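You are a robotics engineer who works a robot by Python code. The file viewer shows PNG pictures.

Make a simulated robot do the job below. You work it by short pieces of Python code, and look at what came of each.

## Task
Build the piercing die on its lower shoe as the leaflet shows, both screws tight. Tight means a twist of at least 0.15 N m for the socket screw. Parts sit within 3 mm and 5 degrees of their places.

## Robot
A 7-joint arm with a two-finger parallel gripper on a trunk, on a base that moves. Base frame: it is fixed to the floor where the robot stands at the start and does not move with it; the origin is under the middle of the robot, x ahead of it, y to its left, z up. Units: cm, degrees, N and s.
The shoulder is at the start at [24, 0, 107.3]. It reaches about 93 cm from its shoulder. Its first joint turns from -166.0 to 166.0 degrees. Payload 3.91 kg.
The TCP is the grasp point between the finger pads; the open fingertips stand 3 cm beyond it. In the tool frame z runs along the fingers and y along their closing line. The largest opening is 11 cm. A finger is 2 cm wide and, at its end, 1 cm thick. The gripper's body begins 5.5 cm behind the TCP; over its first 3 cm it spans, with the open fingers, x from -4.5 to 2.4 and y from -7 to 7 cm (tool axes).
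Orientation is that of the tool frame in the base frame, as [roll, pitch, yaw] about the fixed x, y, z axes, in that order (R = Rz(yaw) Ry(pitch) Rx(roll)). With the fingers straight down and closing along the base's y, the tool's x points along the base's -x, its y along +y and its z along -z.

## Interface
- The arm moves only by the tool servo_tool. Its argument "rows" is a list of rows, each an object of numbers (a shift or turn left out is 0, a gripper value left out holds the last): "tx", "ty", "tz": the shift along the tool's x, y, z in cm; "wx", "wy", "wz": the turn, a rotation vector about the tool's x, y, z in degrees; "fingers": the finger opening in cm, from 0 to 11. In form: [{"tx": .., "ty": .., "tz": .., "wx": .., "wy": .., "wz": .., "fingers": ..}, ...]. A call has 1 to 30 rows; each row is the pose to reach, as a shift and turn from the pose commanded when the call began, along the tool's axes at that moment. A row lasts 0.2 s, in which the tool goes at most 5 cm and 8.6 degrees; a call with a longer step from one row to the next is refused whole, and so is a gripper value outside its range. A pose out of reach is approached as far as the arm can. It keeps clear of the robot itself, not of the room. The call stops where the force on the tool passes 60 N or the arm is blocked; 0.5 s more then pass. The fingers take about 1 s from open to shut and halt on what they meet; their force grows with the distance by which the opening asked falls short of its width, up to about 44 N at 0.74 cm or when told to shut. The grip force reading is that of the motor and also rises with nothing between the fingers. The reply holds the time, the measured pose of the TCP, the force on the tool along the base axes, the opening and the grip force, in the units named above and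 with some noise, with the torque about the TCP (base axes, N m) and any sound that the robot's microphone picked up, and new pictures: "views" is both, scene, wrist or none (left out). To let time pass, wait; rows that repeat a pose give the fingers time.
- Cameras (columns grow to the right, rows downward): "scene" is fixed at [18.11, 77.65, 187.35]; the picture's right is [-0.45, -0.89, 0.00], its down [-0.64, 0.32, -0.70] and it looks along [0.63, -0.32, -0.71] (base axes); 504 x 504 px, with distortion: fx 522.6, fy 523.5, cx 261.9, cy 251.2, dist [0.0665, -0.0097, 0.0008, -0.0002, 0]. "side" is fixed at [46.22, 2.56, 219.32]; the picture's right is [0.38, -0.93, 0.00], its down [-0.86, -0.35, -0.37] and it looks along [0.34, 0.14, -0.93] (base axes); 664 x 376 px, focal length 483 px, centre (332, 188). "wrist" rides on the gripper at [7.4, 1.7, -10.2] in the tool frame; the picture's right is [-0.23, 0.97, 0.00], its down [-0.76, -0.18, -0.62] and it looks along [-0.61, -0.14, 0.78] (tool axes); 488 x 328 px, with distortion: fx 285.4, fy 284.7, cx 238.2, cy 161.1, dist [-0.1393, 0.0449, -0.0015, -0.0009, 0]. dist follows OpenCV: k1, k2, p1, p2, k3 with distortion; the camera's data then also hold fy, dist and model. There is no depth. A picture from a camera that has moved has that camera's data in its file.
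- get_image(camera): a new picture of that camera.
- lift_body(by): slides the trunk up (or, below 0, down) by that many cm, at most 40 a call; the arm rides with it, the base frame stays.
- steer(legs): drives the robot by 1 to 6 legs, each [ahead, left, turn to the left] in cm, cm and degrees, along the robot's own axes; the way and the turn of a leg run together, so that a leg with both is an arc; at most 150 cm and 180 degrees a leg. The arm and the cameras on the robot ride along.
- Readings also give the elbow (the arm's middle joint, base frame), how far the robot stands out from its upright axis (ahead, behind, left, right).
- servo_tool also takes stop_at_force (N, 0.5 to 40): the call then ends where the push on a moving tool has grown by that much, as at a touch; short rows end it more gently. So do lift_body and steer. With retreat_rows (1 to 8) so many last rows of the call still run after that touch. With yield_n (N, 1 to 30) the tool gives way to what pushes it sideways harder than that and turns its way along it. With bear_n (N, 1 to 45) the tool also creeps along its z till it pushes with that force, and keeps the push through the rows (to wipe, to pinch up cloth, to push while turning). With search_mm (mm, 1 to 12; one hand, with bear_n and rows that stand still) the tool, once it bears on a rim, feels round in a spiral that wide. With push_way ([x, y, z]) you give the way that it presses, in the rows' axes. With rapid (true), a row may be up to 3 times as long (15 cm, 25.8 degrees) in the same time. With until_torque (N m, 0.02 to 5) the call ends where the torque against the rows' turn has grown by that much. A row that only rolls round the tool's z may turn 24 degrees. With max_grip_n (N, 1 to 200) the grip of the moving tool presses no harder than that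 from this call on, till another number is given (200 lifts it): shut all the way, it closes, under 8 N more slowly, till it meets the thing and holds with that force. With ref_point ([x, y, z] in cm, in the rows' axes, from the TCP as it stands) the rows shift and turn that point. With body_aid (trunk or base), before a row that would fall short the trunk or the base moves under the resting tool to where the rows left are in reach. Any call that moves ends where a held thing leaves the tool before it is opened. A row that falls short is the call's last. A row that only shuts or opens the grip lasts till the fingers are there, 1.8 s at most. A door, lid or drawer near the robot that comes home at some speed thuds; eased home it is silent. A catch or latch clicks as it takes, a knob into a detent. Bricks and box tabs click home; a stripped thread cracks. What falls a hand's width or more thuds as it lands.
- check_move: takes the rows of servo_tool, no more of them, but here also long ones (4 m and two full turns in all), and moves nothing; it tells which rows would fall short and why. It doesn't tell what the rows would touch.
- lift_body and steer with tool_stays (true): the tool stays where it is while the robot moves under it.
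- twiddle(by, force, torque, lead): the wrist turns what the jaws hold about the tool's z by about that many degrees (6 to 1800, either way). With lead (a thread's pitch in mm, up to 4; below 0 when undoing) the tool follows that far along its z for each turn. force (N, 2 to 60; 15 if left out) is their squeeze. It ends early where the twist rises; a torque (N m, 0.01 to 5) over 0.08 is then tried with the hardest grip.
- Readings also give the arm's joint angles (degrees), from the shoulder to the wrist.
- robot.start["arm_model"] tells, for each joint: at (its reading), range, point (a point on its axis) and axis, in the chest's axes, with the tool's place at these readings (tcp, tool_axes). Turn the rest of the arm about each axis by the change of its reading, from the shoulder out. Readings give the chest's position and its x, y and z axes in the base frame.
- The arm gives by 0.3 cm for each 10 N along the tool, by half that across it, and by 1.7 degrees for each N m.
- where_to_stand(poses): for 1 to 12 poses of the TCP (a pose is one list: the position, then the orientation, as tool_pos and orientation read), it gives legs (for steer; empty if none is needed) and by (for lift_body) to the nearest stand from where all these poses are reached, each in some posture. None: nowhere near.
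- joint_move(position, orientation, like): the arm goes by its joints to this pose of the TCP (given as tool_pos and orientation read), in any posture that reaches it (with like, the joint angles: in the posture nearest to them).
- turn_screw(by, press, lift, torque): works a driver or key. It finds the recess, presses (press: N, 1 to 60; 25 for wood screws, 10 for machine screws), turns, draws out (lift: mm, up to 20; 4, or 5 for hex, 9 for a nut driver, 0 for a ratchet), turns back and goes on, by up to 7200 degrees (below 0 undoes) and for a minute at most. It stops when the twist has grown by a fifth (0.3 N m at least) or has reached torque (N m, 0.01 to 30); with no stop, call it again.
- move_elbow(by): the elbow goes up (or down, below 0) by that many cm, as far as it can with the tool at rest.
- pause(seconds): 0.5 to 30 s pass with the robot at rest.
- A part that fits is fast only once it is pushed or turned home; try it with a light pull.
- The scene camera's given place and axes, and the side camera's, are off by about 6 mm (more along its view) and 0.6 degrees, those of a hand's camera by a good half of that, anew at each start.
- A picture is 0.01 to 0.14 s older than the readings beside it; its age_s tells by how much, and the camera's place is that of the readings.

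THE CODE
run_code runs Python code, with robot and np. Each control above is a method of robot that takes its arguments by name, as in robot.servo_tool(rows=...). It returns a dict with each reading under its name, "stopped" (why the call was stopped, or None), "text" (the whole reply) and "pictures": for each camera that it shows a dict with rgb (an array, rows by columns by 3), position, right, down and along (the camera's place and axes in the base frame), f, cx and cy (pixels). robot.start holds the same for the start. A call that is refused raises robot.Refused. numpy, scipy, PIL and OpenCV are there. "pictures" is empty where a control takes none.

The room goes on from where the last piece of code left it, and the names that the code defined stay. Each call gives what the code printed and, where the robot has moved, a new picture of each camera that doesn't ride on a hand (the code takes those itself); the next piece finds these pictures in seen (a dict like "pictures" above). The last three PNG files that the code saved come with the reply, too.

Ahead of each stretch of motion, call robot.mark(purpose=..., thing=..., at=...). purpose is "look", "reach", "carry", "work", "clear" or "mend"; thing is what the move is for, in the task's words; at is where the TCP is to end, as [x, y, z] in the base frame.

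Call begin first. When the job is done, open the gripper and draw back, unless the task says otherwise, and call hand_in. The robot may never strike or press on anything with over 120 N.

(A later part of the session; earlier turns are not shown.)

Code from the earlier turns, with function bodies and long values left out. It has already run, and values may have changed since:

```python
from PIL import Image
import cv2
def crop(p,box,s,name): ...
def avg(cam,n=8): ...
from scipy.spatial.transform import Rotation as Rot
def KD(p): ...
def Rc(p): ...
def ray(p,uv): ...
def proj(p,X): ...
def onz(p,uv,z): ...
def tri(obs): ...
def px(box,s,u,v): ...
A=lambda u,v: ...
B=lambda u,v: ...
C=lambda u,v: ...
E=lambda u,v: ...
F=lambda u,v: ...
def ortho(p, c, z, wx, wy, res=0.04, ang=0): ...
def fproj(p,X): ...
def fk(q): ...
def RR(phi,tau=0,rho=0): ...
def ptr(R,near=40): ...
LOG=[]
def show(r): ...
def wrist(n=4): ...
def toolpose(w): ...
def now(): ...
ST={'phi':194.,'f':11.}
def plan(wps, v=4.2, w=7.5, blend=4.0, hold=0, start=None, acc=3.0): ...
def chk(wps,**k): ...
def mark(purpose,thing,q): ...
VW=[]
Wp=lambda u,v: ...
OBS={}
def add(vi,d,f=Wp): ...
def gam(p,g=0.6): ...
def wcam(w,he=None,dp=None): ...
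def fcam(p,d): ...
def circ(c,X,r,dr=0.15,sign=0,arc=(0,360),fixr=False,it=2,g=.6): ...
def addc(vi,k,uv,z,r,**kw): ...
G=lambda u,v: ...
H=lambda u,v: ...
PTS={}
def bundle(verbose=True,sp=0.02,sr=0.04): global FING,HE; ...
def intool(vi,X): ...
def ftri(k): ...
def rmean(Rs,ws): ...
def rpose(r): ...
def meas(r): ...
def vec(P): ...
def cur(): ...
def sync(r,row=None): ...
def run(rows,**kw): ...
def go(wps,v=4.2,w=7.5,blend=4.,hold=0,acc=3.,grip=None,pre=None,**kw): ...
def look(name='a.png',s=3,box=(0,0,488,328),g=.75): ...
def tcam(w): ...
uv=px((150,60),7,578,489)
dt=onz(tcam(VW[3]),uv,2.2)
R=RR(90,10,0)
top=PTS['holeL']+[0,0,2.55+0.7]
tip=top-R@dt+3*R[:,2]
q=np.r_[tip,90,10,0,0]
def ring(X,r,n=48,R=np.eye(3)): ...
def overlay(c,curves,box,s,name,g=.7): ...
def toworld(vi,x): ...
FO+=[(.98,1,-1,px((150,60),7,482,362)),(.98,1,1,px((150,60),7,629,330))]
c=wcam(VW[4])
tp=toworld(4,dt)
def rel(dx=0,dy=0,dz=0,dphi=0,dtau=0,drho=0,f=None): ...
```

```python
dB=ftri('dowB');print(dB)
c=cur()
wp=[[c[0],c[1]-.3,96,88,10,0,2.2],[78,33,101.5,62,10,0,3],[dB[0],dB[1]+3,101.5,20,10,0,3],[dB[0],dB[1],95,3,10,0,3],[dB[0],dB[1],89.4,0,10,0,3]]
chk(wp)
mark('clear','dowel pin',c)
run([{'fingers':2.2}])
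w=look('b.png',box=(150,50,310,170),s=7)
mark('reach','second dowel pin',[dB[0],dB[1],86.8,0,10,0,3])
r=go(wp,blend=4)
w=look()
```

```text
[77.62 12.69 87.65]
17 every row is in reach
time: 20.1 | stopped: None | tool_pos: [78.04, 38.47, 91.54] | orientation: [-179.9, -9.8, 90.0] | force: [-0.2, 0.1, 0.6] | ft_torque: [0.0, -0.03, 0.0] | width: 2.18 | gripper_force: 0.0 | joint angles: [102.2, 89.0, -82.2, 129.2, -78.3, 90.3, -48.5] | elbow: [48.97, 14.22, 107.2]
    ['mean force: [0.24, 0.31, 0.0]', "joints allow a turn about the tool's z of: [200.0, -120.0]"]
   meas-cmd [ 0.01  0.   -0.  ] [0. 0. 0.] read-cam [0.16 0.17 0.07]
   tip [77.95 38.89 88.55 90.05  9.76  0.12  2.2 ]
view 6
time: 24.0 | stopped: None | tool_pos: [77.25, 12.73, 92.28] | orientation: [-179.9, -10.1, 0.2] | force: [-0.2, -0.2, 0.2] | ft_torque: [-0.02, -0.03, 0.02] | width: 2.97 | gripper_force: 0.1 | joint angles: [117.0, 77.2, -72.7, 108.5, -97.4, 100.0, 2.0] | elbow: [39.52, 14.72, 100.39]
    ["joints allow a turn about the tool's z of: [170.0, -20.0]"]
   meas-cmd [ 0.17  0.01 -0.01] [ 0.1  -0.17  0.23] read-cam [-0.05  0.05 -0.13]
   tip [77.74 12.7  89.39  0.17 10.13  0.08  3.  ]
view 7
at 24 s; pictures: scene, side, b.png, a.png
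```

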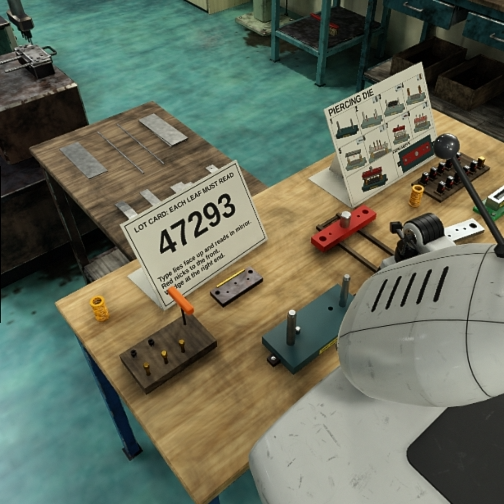

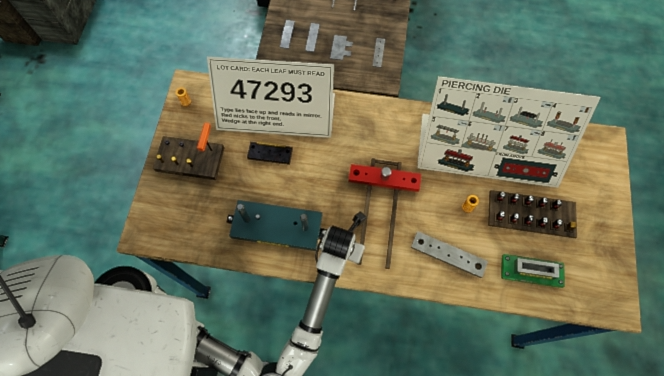

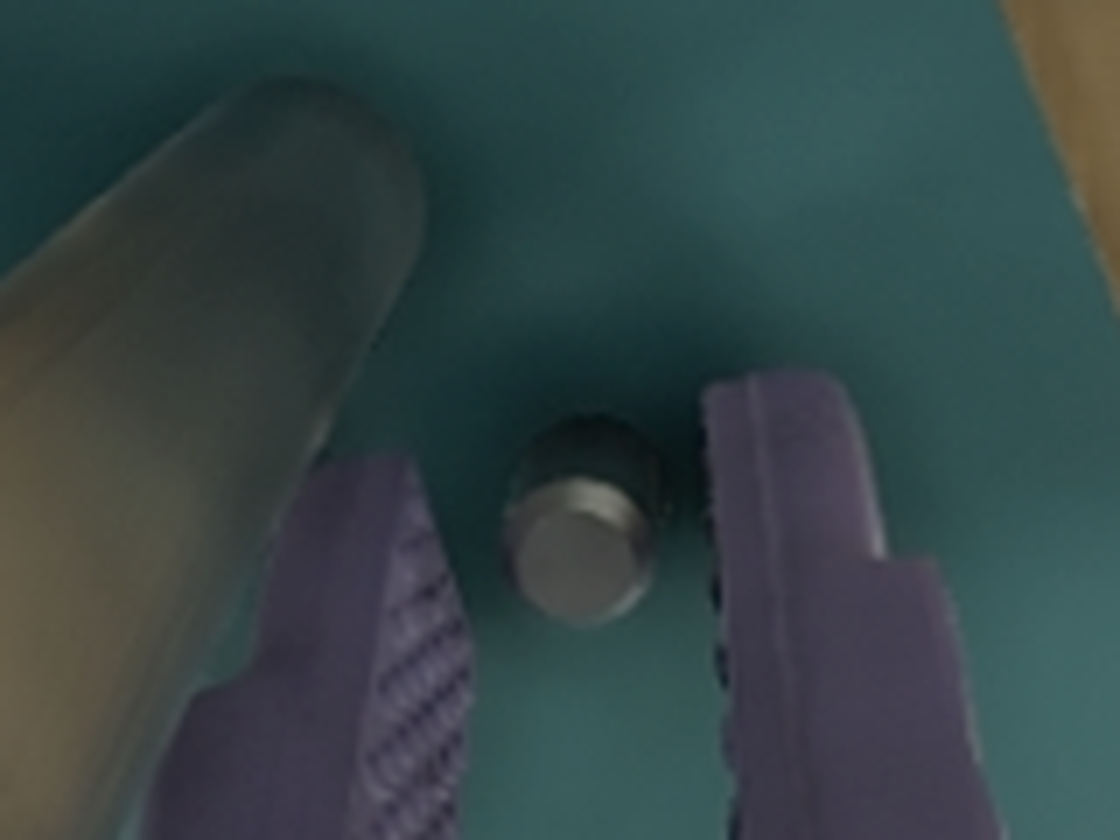

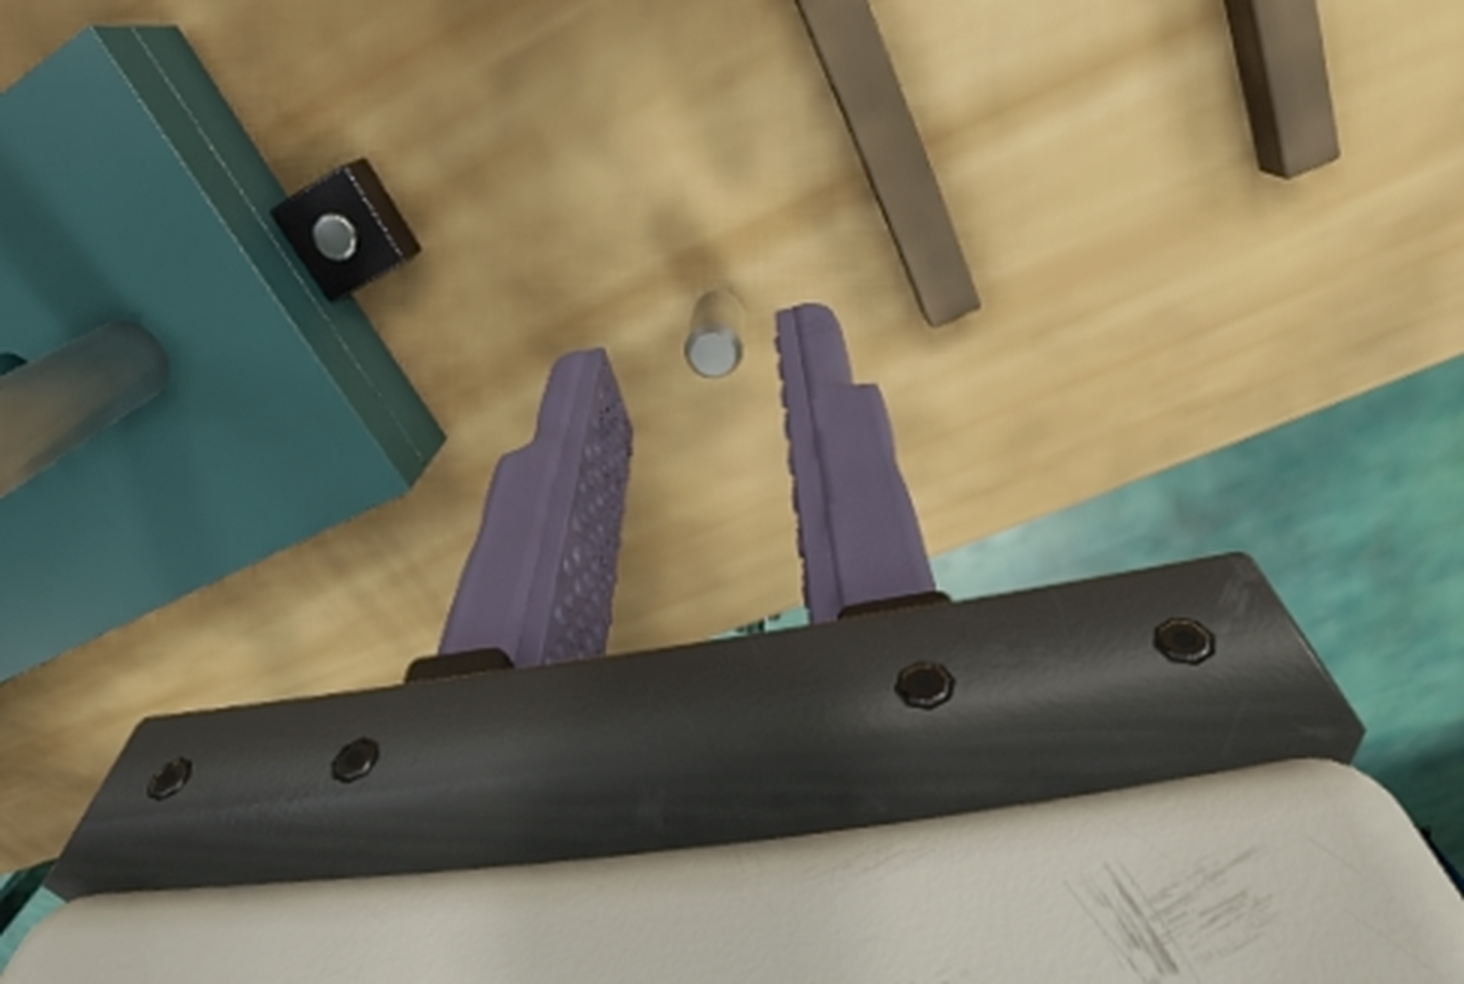

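```python
addc(7,'dowB',Wp(713,354),87.7,.43,sign=-1,dr=.08)
add(7,{'shoeBR':(92,27),'shoeFR':(408,492)})
GROUPS=[['holeL','holeR','shoeBL','shoeFL','shoeBR','shoeFR'],['die1','die2','die3','dieL','dieR'],['dowA2','dowB']]
bundle(['dowB','holeR','holeL'],sp=0.06,sr=0.08)
x=intool(7,PTS['dowB']);print(x)
R=ST['cmd'][1];d=R@(x-np.array([.17,0,2.0]))
q=rel(*d);mark('reach','second dowel pin',q)
r=go([rel(d[0],d[1],-1),q],v=1.5,blend=.6,acc=2,hold=1,grip=0)
w=look('b.png',box=(150,50,310,170),s=7)
assert 0.85<r['width']<1.2
c=wcam(w);X,rr,e=circ(c,PTS['dowB'],.43,dr=.1,fixr=True);dt=intool(len(VW)-1,X);print(X,e,dt)
c=cur();R=RR(-58,10,0)
top=PTS['holeR']+[0,0,2.7+0.7]
tip=top-R@dt+3*R[:,2];q=np.r_[tip,-58,10,0,0];print(q)
wp=[[c[0],c[1],93,0,10,0,0],[78,16,102.5,-22,10,0,0],np.r_[tip[:2]+[0,.3],103,-55,10,0,0],np.r_[tip[:2],95,-58,10,0,0],q]
rows,Q=plan(wp,blend=3);print(Q[:,:4]);chk(wp,blend=3)
```

```text
7 dowB [77.51 12.6  87.7 ] r 0.454 e 0.004 moved [0.   0.01]
HE [ 0.64  0.37 -0.53 -0.01  0.02 -0.18] sd [0.05 0.05 0.1  0.16 0.17 0.12] fing [0.96 3.03 0.08]
{'S': array([-0.52,  0.21,  0.73,  0.4 ,  0.27,  0.3 ]), 'D': array([-0.09, -0.02,  0.38,  0.17,  0.13, -0.07])}
{'prior': 0.62, 'fing': 0.44, 0: 1.03, 1: 0.34, 2: 0.3, 4: 0.26, 7: 0.25, 'S': 0.51, 'D': 0.7, 'g': 0.16}
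holeL [77.99 38.96 87.67] [0.04 0.04 0.11] 2
holeR [80.52 28.44 87.67] [0.05 0.06 0.11] 1
dowB [77.54 12.61 87.68] [0.06 0.06 0.13] 1
dp rms [0.02 0.03 0.03 0.01 0.01 0.04]
[-0.52  0.11  4.61]
time: 25.8 | stopped: None | tool_pos: [76.95, 12.49, 89.59] | orientation: [-179.9, -10.1, 0.2] | force: [-0.6, -0.8, 0.1] | ft_torque: [0.03, 0.01, 0.0] | width: 1.01 | gripper_force: 44.6 | joint angles: [117.4, 72.1, -72.9, 109.2, -102.3, 101.2, 0.4] | elbow: [39.48, 15.89, 96.8]
    ['mean force: [-0.08, -0.3, -0.34]', "joints allow a turn about the tool's z of: [170.0, 0.0]"]
   meas-cmd [ 0.03 -0.11 -0.09] [ 0.11 -0.14  0.17] read-cam [-0.01  0.02  0.04]
   tip [77.47 12.53 86.65  0.16 10.15  0.11  0.  ]
view 8
[77.54 12.56 87.68] 0.027432392693628682 [ 0.25 -0.04  1.99]
[ 80.45  28.48  90.03 -58.    10.     0.     0.  ]
[[ 77.45  12.56  87.59   0.06]
 [ 77.45  12.56  89.78   0.04]
 [ 77.5   12.87  93.24  -1.97]
 [ 77.66  13.88  96.65  -8.45]
 [ 77.84  14.96  99.63 -15.36]
 [ 78.1   16.48 101.83 -22.28]
 [ 78.53  18.79 102.6  -29.19]
 [ 79.05  21.46 102.71 -36.11]
 [ 79.56  24.14 102.82 -43.02]
 [ 80.07  26.8  102.82 -49.94]
 [ 80.44  28.66 100.48 -55.89]
 [ 80.45  28.55  96.61 -57.34]
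 [ 80.45  28.48  93.13 -57.98]
 [ 80.45  28.48  90.93 -58.  ]
 [ 80.45  28.48  90.03 -58.  ]]
15 every row is in reach
at 26 s; pictures: scene, side, b.png
```

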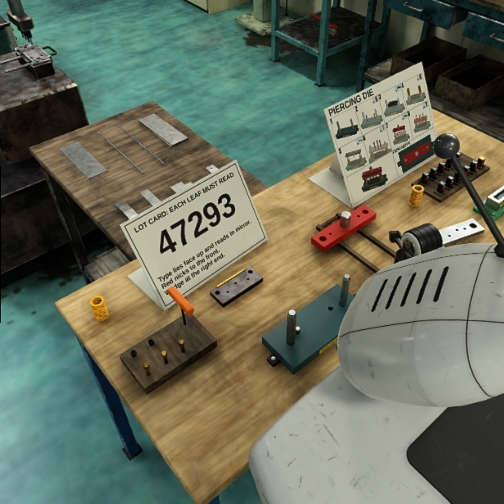

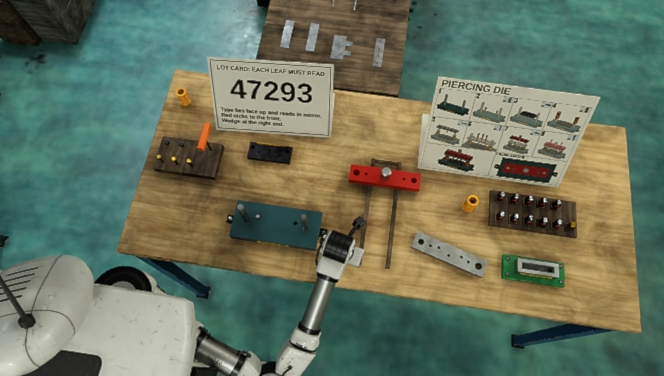

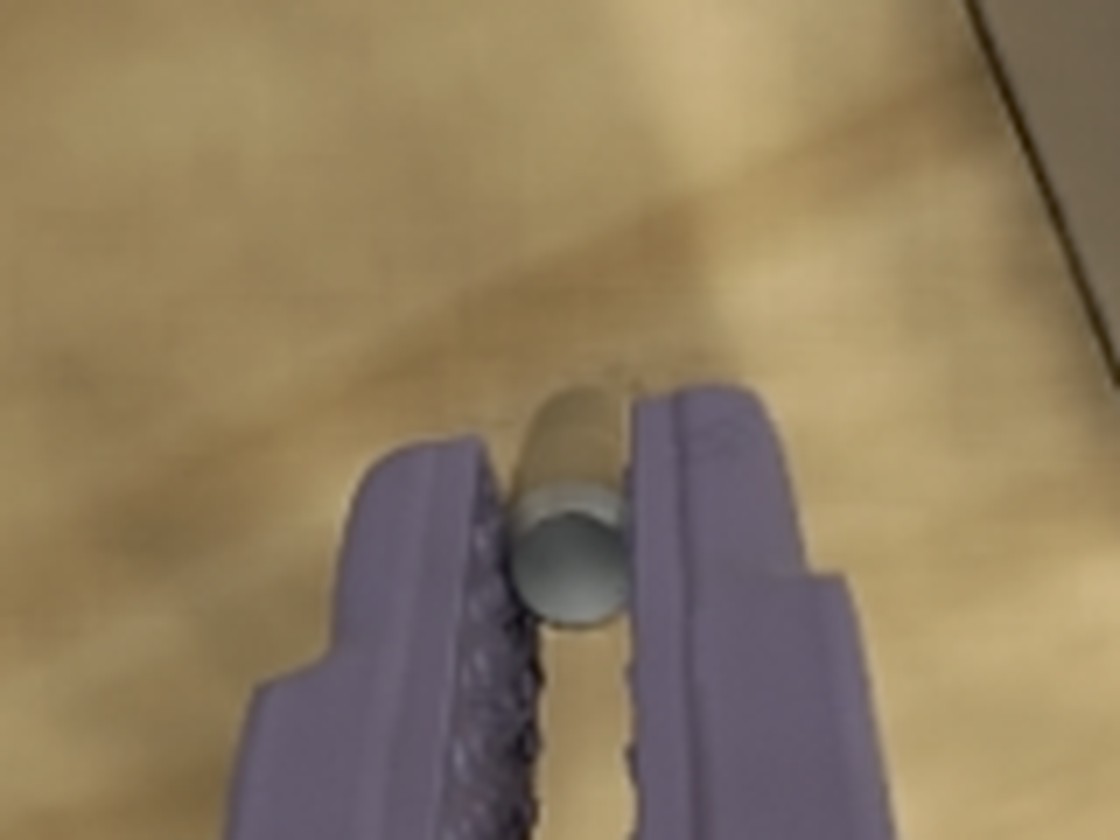

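```python
dt=onz(tcam(VW[8]),px((150,50),7,572,569),2.0);print(dt)
mark('carry','second dowel pin',q-[0,0,1.8,0,0,0,0])
r=go(wp,blend=3)
w=look('b.png');vi=len(VW)-1
c=wcam(w);tp=toworld(vi,dt)
addc(vi,'holeR',PTS['holeR'],0,.6,sign=1,arc=(35-148,200-148),fixr=True)
pr=ftri('pilR');addc(vi,'pilR',pr,0,.56,dr=.2,it=1)
print('dowel top',tp,'hole',PTS['holeR'])
overlay(c,[ring(PTS['holeR'],.6),ring(tp,.43),ring(tp-[0,0,2.5],.57),ring(pr*[1,1,0]+[0,0,PTS['holeL'][2]],.85)],(170,45,300,150),9,'a.png')
```

```text
[ 0.24 -0.03  2.  ]
time: 29.3 | stopped: None | tool_pos: [80.08, 28.79, 93.05] | orientation: [-179.9, -9.7, -58.0] | force: [-0.1, 0.2, -0.8] | ft_torque: [0.0, -0.02, -0.03] | width: 1.02 | gripper_force: 44.7 | joint angles: [105.9, 101.3, -86.1, 125.7, -88.2, 86.7, 92.1] | elbow: [46.09, 14.5, 114.28]
    ["joints allow a turn about the tool's z of: [80.0, -260.0]"]
   meas-cmd [ 0.03 -0.15  0.09] [0.36 0.03 0.07] read-cam [-0.23  0.04 -0.04]
   tip [ 80.46  28.4   90.08 -57.97   9.75   0.14   0.  ]
view 9
9 holeR [80.49 28.42 87.67] r 0.600 e 0.022 moved [-0.03 -0.02]
9 pilR [80.41 25.21 97.82] r 0.630 e 0.057 moved [0.03 0.07]
dowel top [80.52 28.35 91.11] hole [80.52 28.44 87.67]
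at 29 s; pictures: scene, side, b.png, a.png
```

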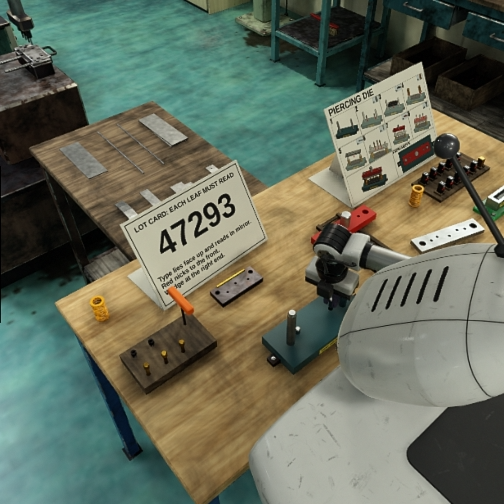

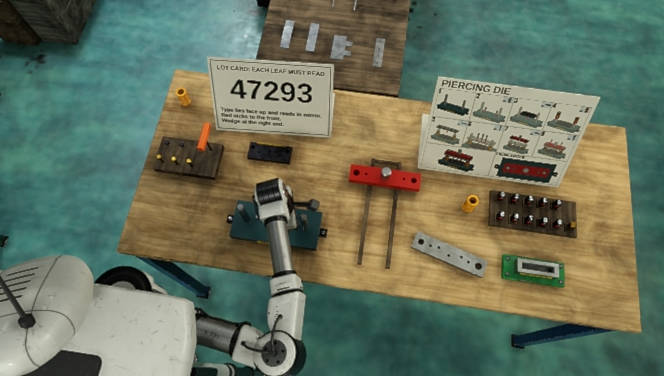

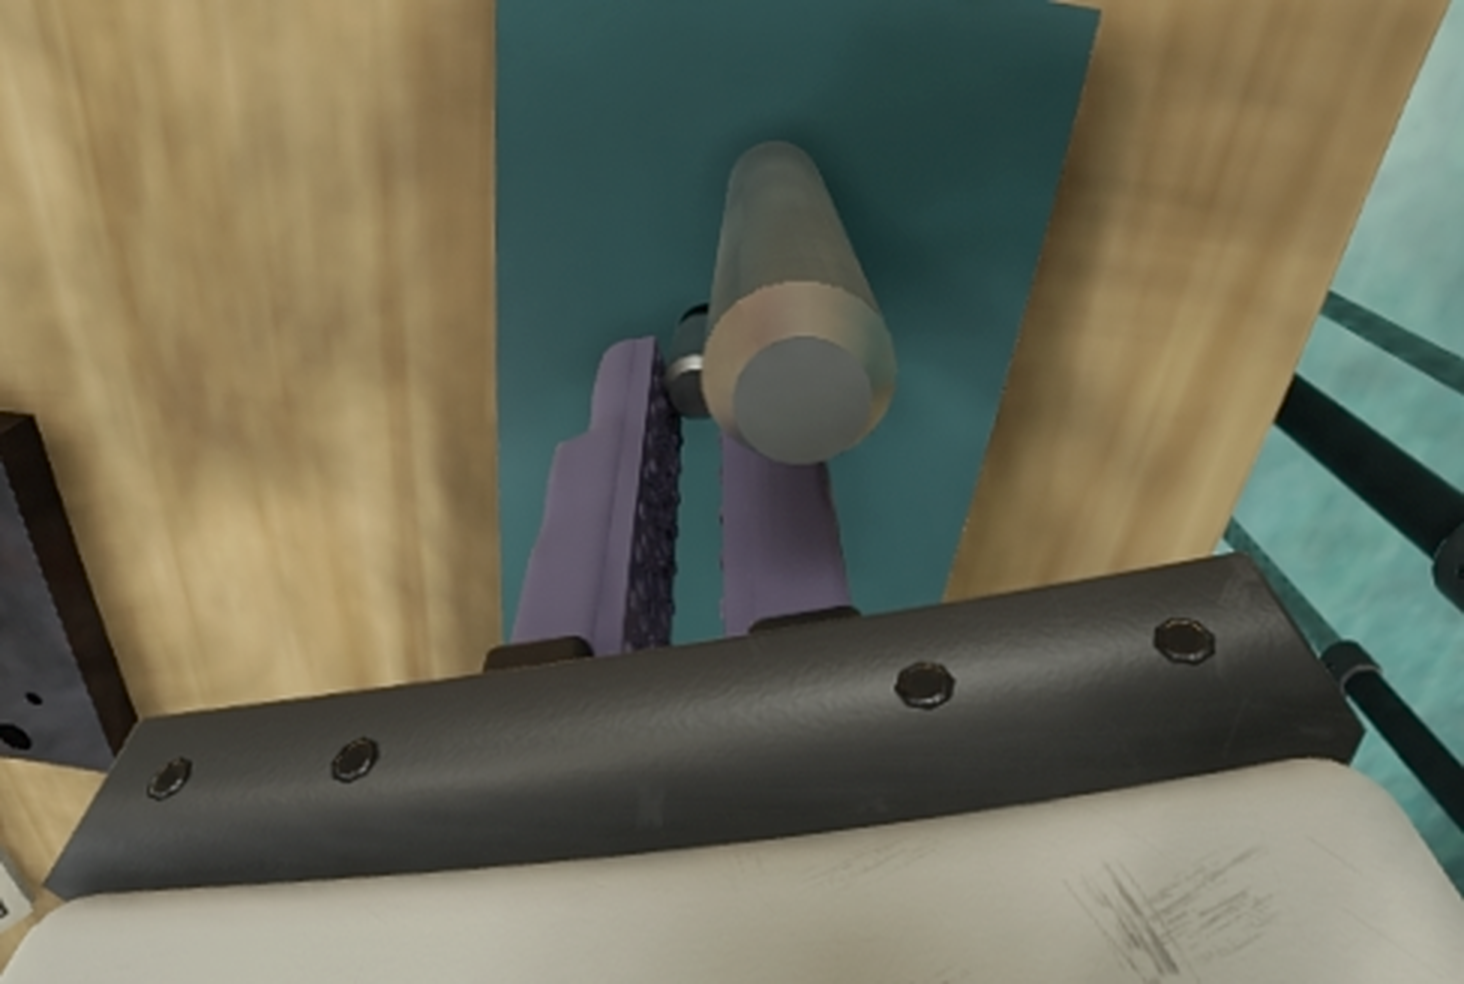

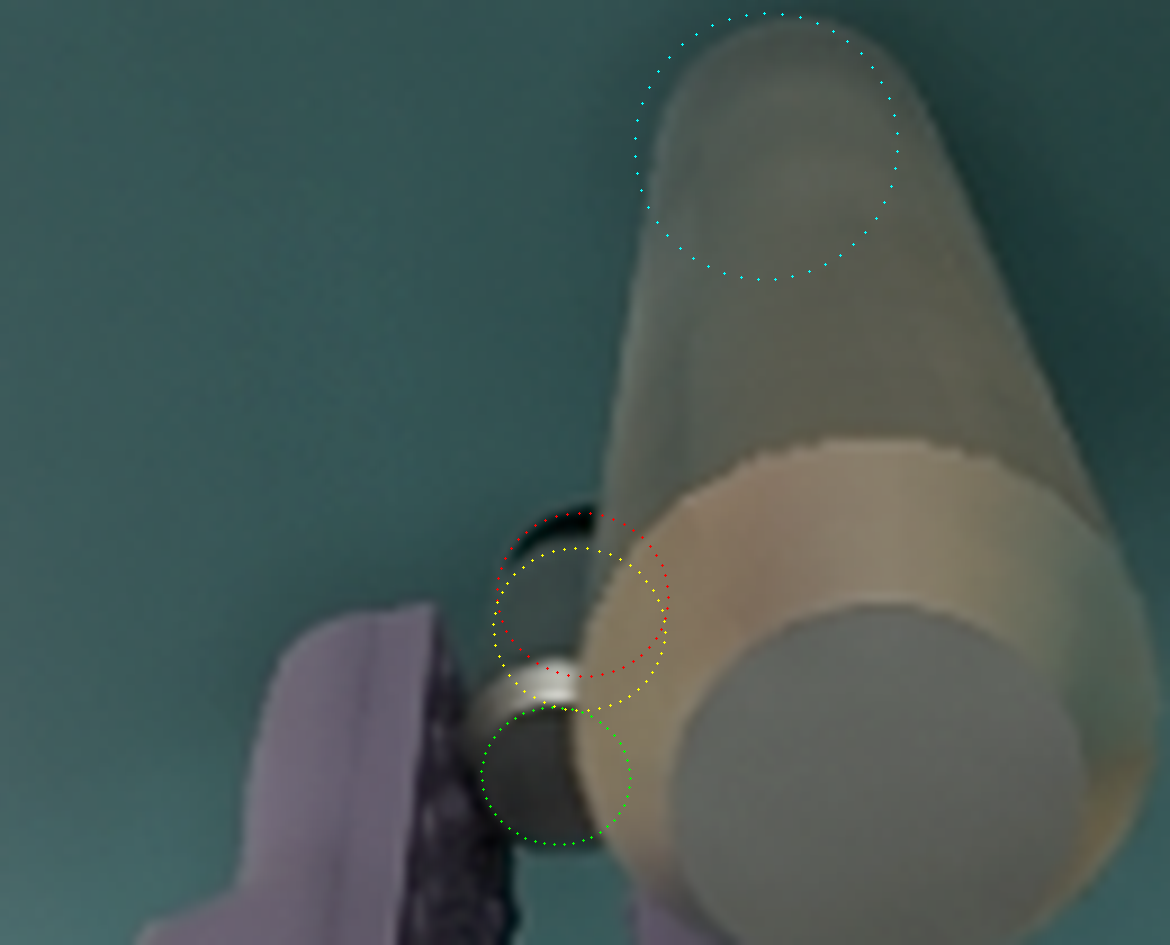

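```python
K9=lambda u,v:px((170,45),9,u,v)
addc(9,'pilR',Wp(802,400),97.8,.6,dr=.05)
addc(9,'pilRb',K9(785,146),87.67,.85,dr=.1,arc=(-170,10))
addc(4,'pilLb',PTS['pilL']*[1,1,0]+[0,0,87.67],0,.95,dr=.1,arc=(-50,100))
addc(7,'pilRb',[80.35,25.1,87.67],0,.85,dr=.12,arc=(-160,10),fixr=True)
addc(9,'holeR',K9(595,588),87.67,.6,sign=1,arc=(-80,-15),fixr=True,dr=.08)
add(9,{'shoeFR':(1101,12)})
GROUPS[0]+=['pilRb','pilLb']
h9=OBS['holeR'].pop()
bundle(['holeR','holeL','pilR','pilRb','pilL'],sp=0.06,sr=0.08)
print(VW[9]['dp'],toworld(9,dt),onz(wcam(VW[9]),h9[1],PTS['holeR'][2]))
```

```text
9 pilR [80.11 25.28 97.8 ] r 0.621 e 0.003 moved [-0.01  0.02]
9 pilRb [80.18 25.16 87.67] r 0.909 e 0.005 moved [-0.09  0.08]
4 pilLb [76.31 41.73 87.67] r 0.987 e 0.005 moved [-0.04 -0.  ]
7 pilRb [80.24 25.19 87.67] r 0.850 e 0.009 moved [-0.11  0.09]
9 holeR [80.44 28.36 87.67] r 0.600 e 0.008 moved [-0.01  0.  ]
HE [ 0.64  0.36 -0.52 -0.04 -0.02 -0.18] sd [0.05 0.04 0.1  0.14 0.16 0.11] fing [0.96 3.03 0.08]
{'S': array([-0.64,  0.18,  0.77,  0.42,  0.23,  0.3 ]), 'D': array([-0.34,  0.19,  0.34,  0.09,  0.03, -0.1 ])}
{'prior': 0.6, 'fing': 0.46, 0: 1.03, 1: 0.34, 2: 0.31, 4: 0.26, 7: 0.44, 9: 0.18, 'S': 0.52, 'D': 0.73, 'g': 0.17}
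holeL [77.98 38.95 87.65] [0.04 0.04 0.11] 2
holeR [80.5  28.42 87.65] [0.05 0.06 0.11] 1
pilL [76.32 41.72 98.72] [0.05 0.05 0.11] 2
pilR [80.21 25.2  98.04] [0.05 0.05 0.13] 1
pilRb [80.22 25.18 87.65] [0.05 0.05 0.11] 2
dp rms [0.02 0.03 0.03 0.01 0.02 0.04]
[ 0.04  0.02 -0.01  0.    0.01 -0.01] [80.56 28.37 91.1 ] [80.48 28.38 87.65]
at 29 s; pictures: none, as the robot has not moved
```

```python
r=go([rel(-.08,.05,-.3),rel(-.08,.05,-2.25)],v=.3,blend=.2,acc=1.5,stop_at_force=8)
w=look(box=(150,50,310,170),s=7);print(toworld(len(VW)-1,dt))
```

```text
time: 31.7 | stopped: stopped in row 9: the force on the tool changed by as much as was asked; the commanded pose now lies on the row's line, as far along as the tool got | tool_pos: [80.23, 28.97, 91.08] | orientation: [-179.7, -10.0, -57.8] | force: [0.3, 0.1, 1.5] | ft_torque: [-0.03, -0.02, -0.03] | width: 1.02 | gripper_force: 44.3 | joint angles: [105.9, 100.2, -88.5, 126.6, -90.9, 85.3, 93.0] | elbow: [46.6, 14.57, 113.82]
    ["joints allow a turn about the tool's z of: [80.0, -260.0]", "stopped in row 9: the force on the tool changed by as much as was asked; the commanded pose now lies on the row's line, as far along as the tool got"]
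   tip [ 80.45  28.47  88.2  -57.81   9.95   0.26   0.  ]
view 10
[80.5  28.43 89.22]
at 32 s; pictures: scene, side, a.png
```

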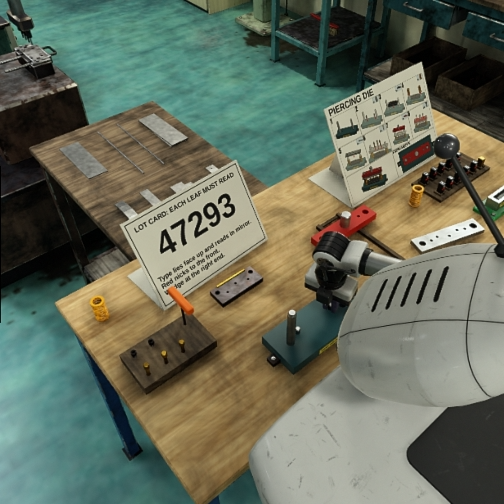

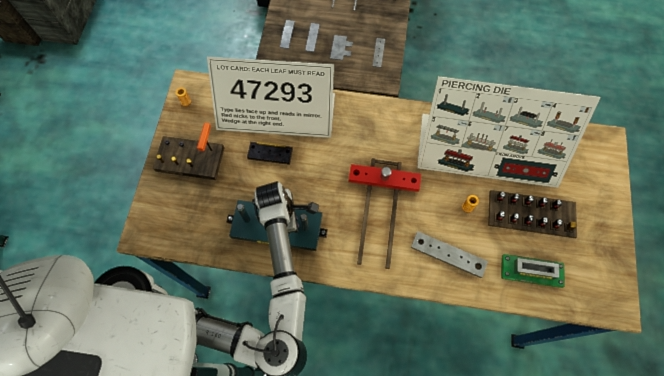

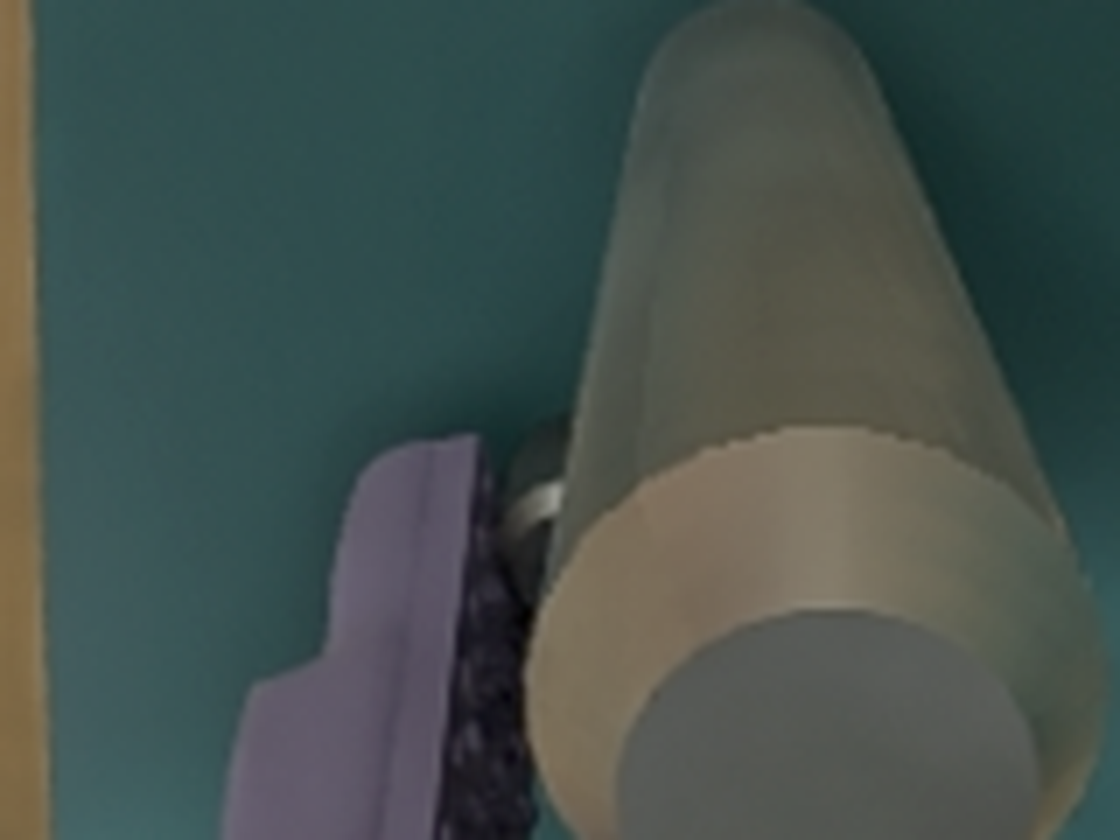

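```python
def ang(v): return np.degrees(np.arctan2(v[1],v[0]))
def uvec(a): return np.array([np.cos(np.radians(a)),np.sin(np.radians(a)),0])
a=ang(PTS['dieR']-PTS['dieL']);dc=(PTS['dieR']+PTS['dieL'])/2-0.97*uvec(a+90);print(a,dc)
c=cur();mark('clear','second dowel pin',c)
run([{'fingers':2.2}])
mark('reach','die block',[dc[0],dc[1],85.4,a,0,0,7])
r=go([[c[0],c[1]+.1,94,c[3],10,0,2.2],[dc[0]-1,dc[1]-1,94,a,0,0,7],[dc[0],dc[1],89,a,0,0,7]],v=3.6,blend=3)
w=look()
```

```text
-75.97621028975998 [98.74 45.07 86.49]
time: 32.2 | stopped: None | tool_pos: [80.23, 28.98, 91.08] | orientation: [-179.8, -9.8, -58.3] | force: [0.6, -0.6, -0.2] | ft_torque: [0.0, 0.0, 0.0] | width: 2.21 | gripper_force: 0.0 | joint angles: [105.8, 100.2, -88.6, 126.6, -90.9, 85.4, 93.6] | elbow: [46.88, 14.41, 113.95]
    ['mean force: [0.22, -0.08, 0.26]', "joints allow a turn about the tool's z of: [80.0, -260.0]"]
   meas-cmd [ 0.05  0.   -0.03] [ 0.08  0.11 -0.53] read-cam [ 0.03  0.16 -0.08]
   tip [ 80.48  28.47  88.17 -58.22   9.84   0.22   2.2 ]
time: 35.0 | stopped: None | tool_pos: [98.71, 45.14, 91.97] | orientation: [179.8, 0.2, -76.0] | force: [-0.1, 0.1, 0.6] | ft_torque: [0.0, -0.01, -0.02] | width: 7.04 | gripper_force: 0.2 | joint angles: [65.4, 100.2, -92.5, 92.3, -79.7, 87.3, 116.4] | elbow: [69.02, 24.7, 113.49]
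    ["joints allow a turn about the tool's z of: [60.0, -290.0]"]
   meas-cmd [-0.08  0.04 -0.01] [ 0.15  0.24 -0.06] read-cam [ 0.1   0.06 -0.04]
   tip [ 98.68  45.1   88.99 -76.02  -0.16  -0.16   7.  ]
view 11
at 35 s; pictures: scene, side, a.png
```

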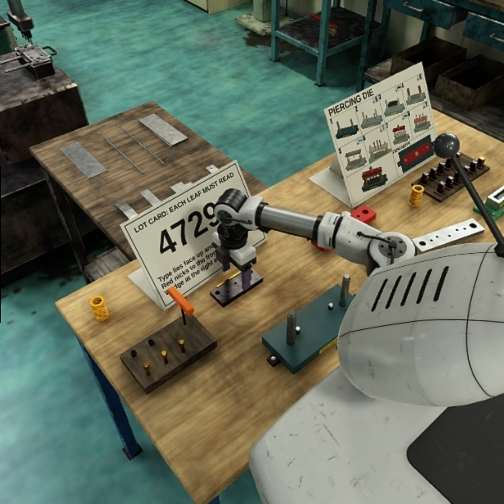

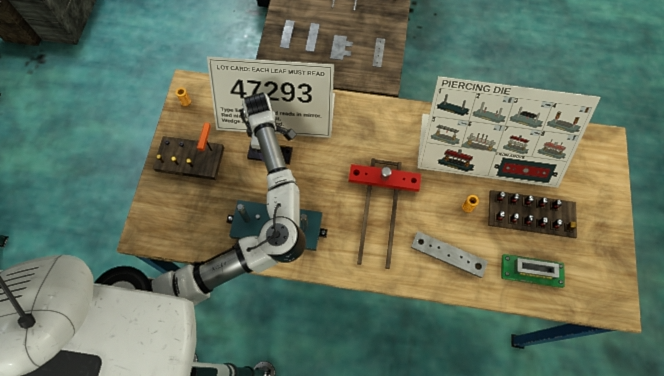

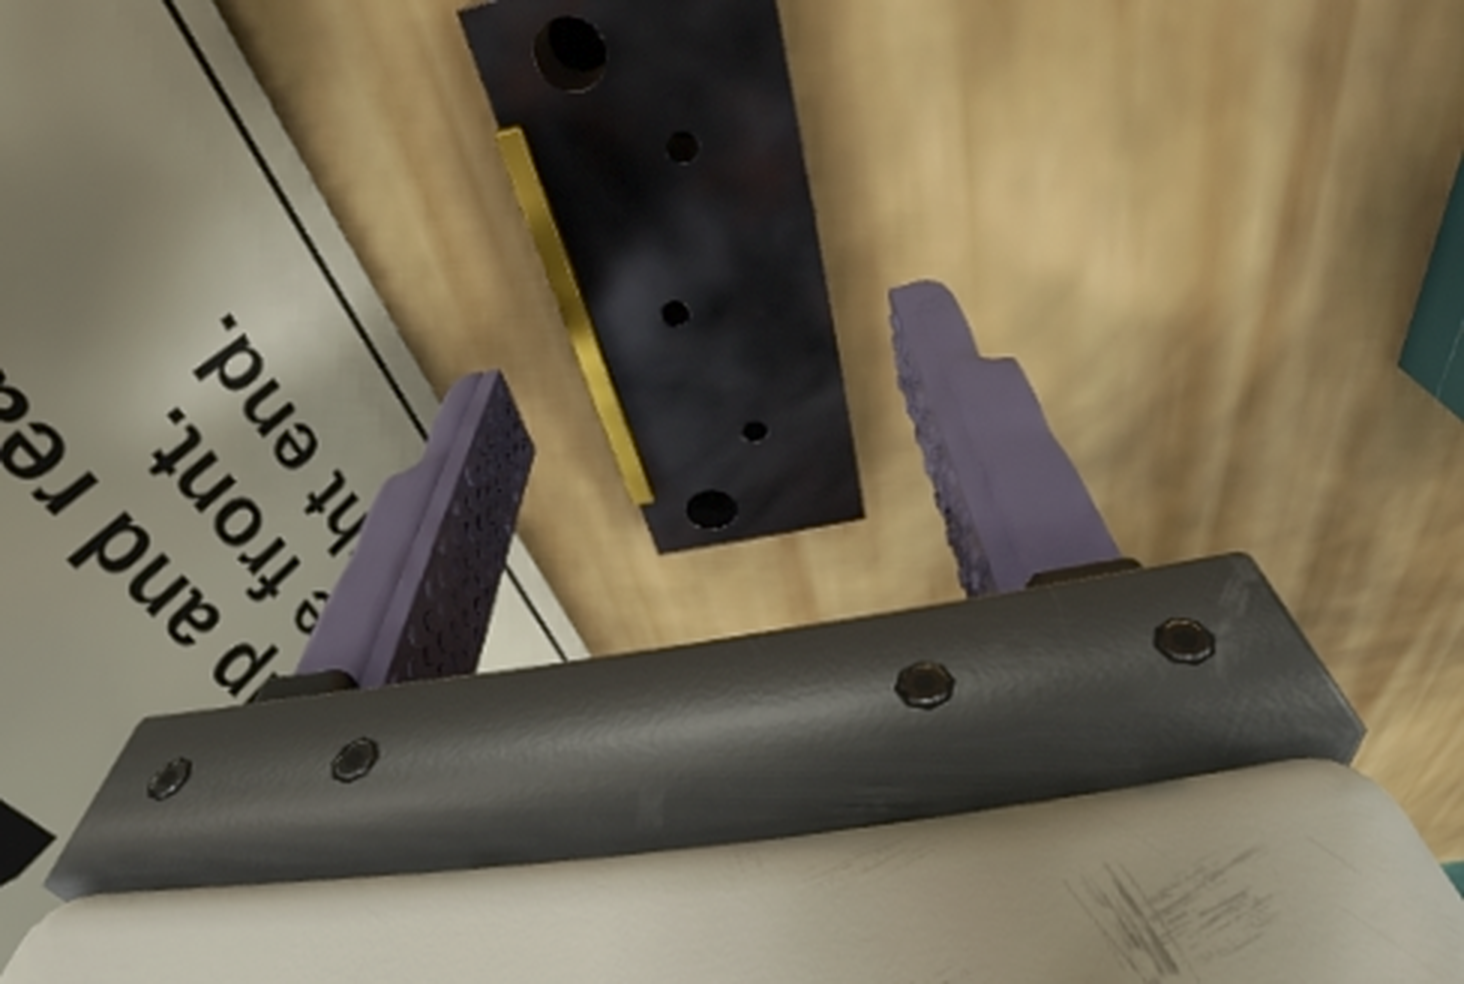

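```python
for k,uv,r_ in [('dieR',(570,53),.6),('die3',(682,147),.27),('die2',(675,313),.27),('die1',(753,431),.27),('dieL',(712,509),.6)]: addc(11,k,Wp(*uv),86.49,r_,sign=1,dr=.08)
add(11,{'diec2':(457,12),'diec1':(659,554),'diec4':(865,517),'shoeBLb':(1399,365)});OBS['shoeBLb'].pop()
bundle(sp=0.06,sr=0.08)
for k in ['dieR','dieL','die1','die2','die3']: print(k,intool(11,PTS[k]))
for uv in [(457,12),(659,554),(865,517),(778,2)]: print(intool(11,onz(wcam(VW[11]),Wp(*uv),PTS['dieR'][2])))
```

```text
11 dieR [101.04  40.03  86.49] r 0.626 e 0.008 moved [0.01 0.02]
11 die3 [99.07 41.67 86.49] r 0.286 e 0.007 moved [ 0. -0.]
11 die2 [99.24 45.13 86.49] r 0.277 e 0.009 moved [0.01 0.  ]
11 die1 [97.45 48.11 86.49] r 0.264 e 0.004 moved [-0.03 -0.  ]
11 dieL [98.41 50.48 86.49] r 0.611 e 0.009 moved [0.02 0.01]
HE [ 0.65  0.36 -0.51 -0.04 -0.05 -0.17] sd [0.05 0.04 0.09 0.13 0.14 0.11] fing [0.96 3.03 0.08]
{'S': array([-0.62,  0.19,  0.82,  0.44,  0.25,  0.28]), 'D': array([-0.34,  0.18,  0.37,  0.1 ,  0.04, -0.13])}
{'prior': 0.57, 'fing': 0.48, 0: 1.02, 1: 0.37, 2: 0.33, 4: 0.27, 7: 0.45, 9: 0.18, 11: 0.29, 'S': 0.54, 'D': 0.76, 'g': 0.21}
holeL [77.99 38.94 87.65] [0.04 0.04 0.11] 2
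holeR [80.5  28.41 87.64] [0.04 0.05 0.11] 1
pilL [76.33 41.73 98.72] [0.05 0.05 0.11] 2
shoeBL [80.77 46.86 87.64] [0.05 0.05 0.11] 3
shoeFL [70.13 44.29 87.64] [0.06 0.05 0.11] 3
die1 [97.43 48.16 86.45] [0.04 0.04 0.12] 3
die2 [99.21 45.17 86.45] [0.04 0.04 0.12] 3
die3 [99.05 41.7  86.46] [0.04 0.04 0.12] 4
dieR [101.02  40.05  86.45] [0.05 0.04 0.12] 4
diec2 [102.92  39.33  86.47] [0.06 0.05 0.14] 4
diec3 [97.81 37.93 86.18] [0.08 0.07 0.22] 2
diec4 [94.51 50.81 86.34] [0.04 0.05 0.13] 2
shoeBLb [80.7  46.84 84.82] [0.1  0.05 0.19] 2
dieL [98.39 50.54 86.45] [0.04 0.05 0.12] 2
dowA2 [89.75 47.31 87.66] [0.04 0.04 0.12] 1
dowB [77.52 12.6  87.66] [0.05 0.05 0.12] 1
shoeBR [86.4  22.55 87.64] [0.05 0.06 0.11] 1
shoeFR [75.78 20.09 87.65] [0.06 0.05 0.11] 2
pilR [80.21 25.19 98.04] [0.05 0.05 0.13] 1
pilRb [80.22 25.18 87.64] [0.04 0.05 0.11] 2
diec1 [99.69 52.09 86.39] [0.06 0.11 0.17] 1
dp rms [0.02 0.02 0.03 0.01 0.02 0.04]
dieR [ 5.49 -1.08  5.53]
dieL [-5.32 -1.06  5.56]
die1 [-3.24  0.45  5.56]
die2 [ 0.09 -0.56  5.55]
die3 [3.42 0.44 5.53]
[ 6.65 -2.75  5.52]
[-6.48 -2.7   5.56]
[-6.44  2.64  5.57]
[5.49 2.66 5.54]
at 35 s; pictures: none, as the robot has not moved
```

```python
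R=ST['cmd'][1];d=R@np.array([.09,-.04,3.55]);q=rel(*d);mark('reach','die block',q)
r=go([q],v=1.6,acc=2,hold=1,grip=0)
w=look();vi=len(VW)-1;c=wcam(w)
INH={}
for k,r_ in [('dieR',.61),('die3',.275),('die2',.275),('die1',.275),('dieL',.61)]:
    X,rr,e=circ(c,PTS[k],r_,dr=.12,sign=1,fixr=True);INH[k]=intool(vi,X);print(k,X-PTS[k],round(e,3),INH[k],fproj(c,X)[0]*3)
```

```text
time: 37.4 | stopped: None | tool_pos: [98.73, 44.88, 88.23] | orientation: [179.9, 0.1, -76.0] | force: [0.8, -0.5, -0.5] | ft_torque: [0.0, 0.18, 0.04] | width: 5.38 | gripper_force: 43.7 | joint angles: [65.4, 97.6, -95.3, 92.6, -82.4, 84.4, 116.5] | elbow: [69.09, 24.03, 111.79]
    ['mean force: [-0.16, -0.01, -0.19]', "joints allow a turn about the tool's z of: [60.0, -290.0]"]
   meas-cmd [-0.08 -0.18 -0.18] [0.14 0.13 0.03] read-cam [ 0.05  0.11 -0.07]
   tip [ 98.72  44.9   85.33 -75.96  -0.17  -0.12   0.  ]
view 12
dieR [-0.02  0.01  0.  ] 0.012 [ 5.24 -1.03  1.86] [540.86 122.58]
die3 [-0.03  0.02  0.  ] 0.015 [3.15 0.49 1.86] [680.61 233.47]
die2 [-0.04  0.02  0.  ] 0.013 [-0.18 -0.51  1.88] [672.78 420.89]
die1 [-0.04  0.02  0.  ] 0.006 [-3.51  0.49  1.89] [764.67 546.58]
dieL [-0.04  0.01  0.  ] 0.012 [-5.58 -1.01  1.89] [714.19 626.37]
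at 37 s; pictures: scene, side, a.png
```

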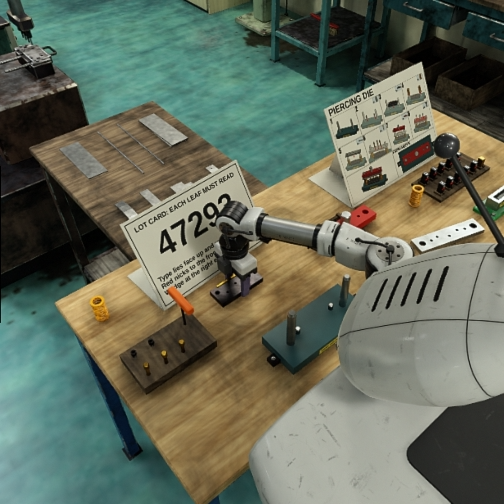

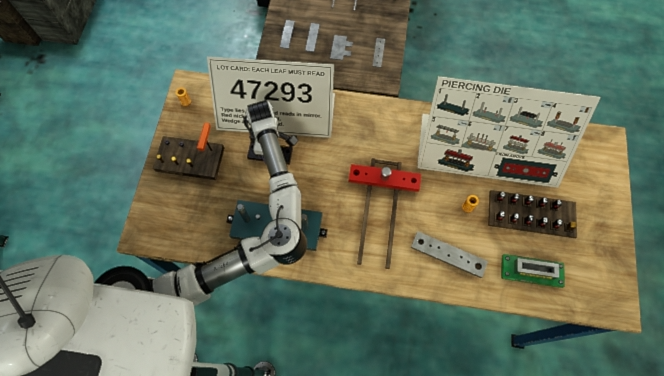

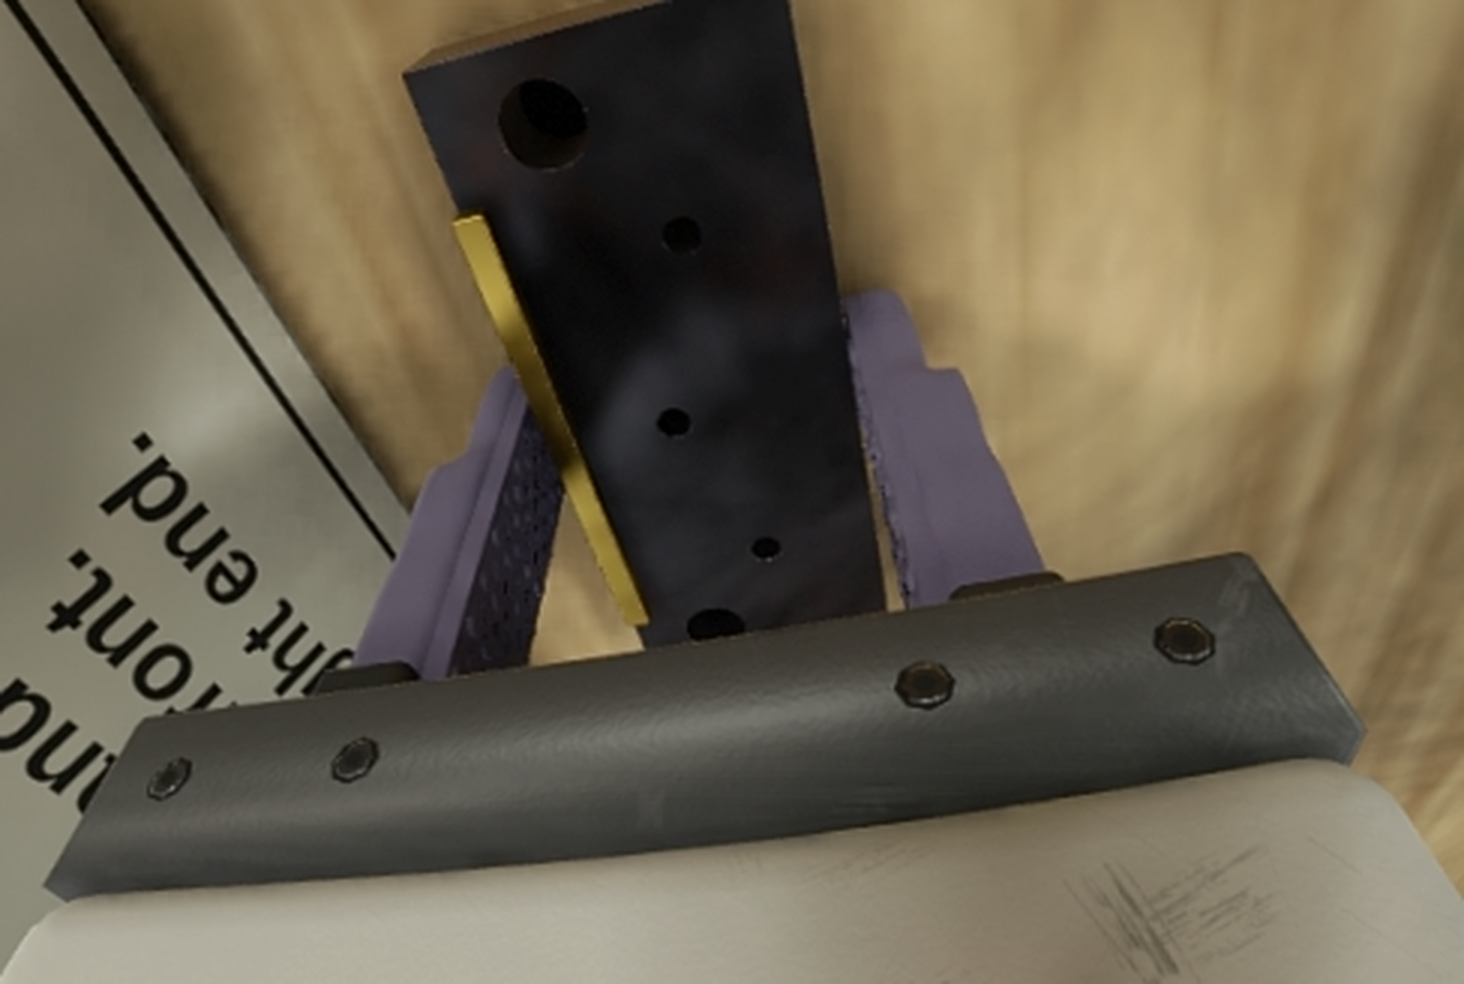

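```python
def fit2(hA,hB,wA,wB,tipz,tau=0,rho=0,near=None):
    # pose that puts in-hand points hA,hB over world points wA,wB
    d=RR(0,tau,rho)@(hB-hA);phi=ang(wB-wA)-ang(d)
    near=ST['phi'] if near is None else near;phi=(phi-near+180)%360-180+near
    R=RR(phi,tau,rho);p=(wA+wB)/2-R@((hA+hB)/2);tip=p+3*R[:,2];tip[2]=tipz
    return np.r_[tip,phi,tau,rho,ST['f']]
print('pillar line',ang(PTS['pilRb']-PTS['pilL']),np.linalg.norm((PTS['pilRb']-PTS['pilL'])[:2]),'holes',ang(PTS['holeR']-PTS['holeL']))
q=fit2(INH['dieL'],INH['dieR'],PTS['holeL'],PTS['holeR'],90.1,-.1,-.1);print(q)
nb=uvec(q[3]+90);c=cur()
mark('carry','die block',np.r_[q[:2],88,q[3:]])
def at(q,dx=0,dy=0,z=None,**k):
    q=np.array(q,float);q[0]+=dx;q[1]+=dy
    if z is not None:q[2]=z
    for kk,i in (('phi',3),('tau',4),('rho',5),('f',6)):
        if kk in k:q[i]=k[kk]
    return q
r=go([at(c,z=91),at(q,9*nb[0],9*nb[1],91.2),at(q,z=91),q],v=2.6,blend=[3,3,.6],acc=4,hold=1)
w=look();vi=len(VW)-1
for k in ['dieL','dieR']: print(k,toworld(vi,INH[k]))
```

```text
pillar line -76.77833715372428 16.995716214410894 holes -76.5457634306418
[ 78.29  33.28  90.1  -76.66  -0.1   -0.1    0.  ]
time: 40.8 | stopped: None | tool_pos: [78.5, 33.43, 92.99] | orientation: [179.9, 0.1, -77.0] | force: [-0.1, -0.7, -8.3] | ft_torque: [0.02, 0.02, 0.04] | width: 5.38 | gripper_force: 43.7 | joint angles: [104.6, 101.8, -85.5, 127.1, -77.8, 86.5, 113.5] | elbow: [47.61, 14.92, 115.11]
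    ["joints allow a turn about the tool's z of: [60.0, -280.0]"]
   meas-cmd [ 0.08  0.16 -0.13] [-0.   -0.02 -0.33] read-cam [ 0.25 -0.01  0.04]
   tip [ 78.34  33.38  90.02 -76.92  -0.09  -0.08   0.  ]
view 13
dieL [78.06 39.04 91.13]
dieR [80.53 28.51 91.14]
at 41 s; pictures: scene, side, a.png
```

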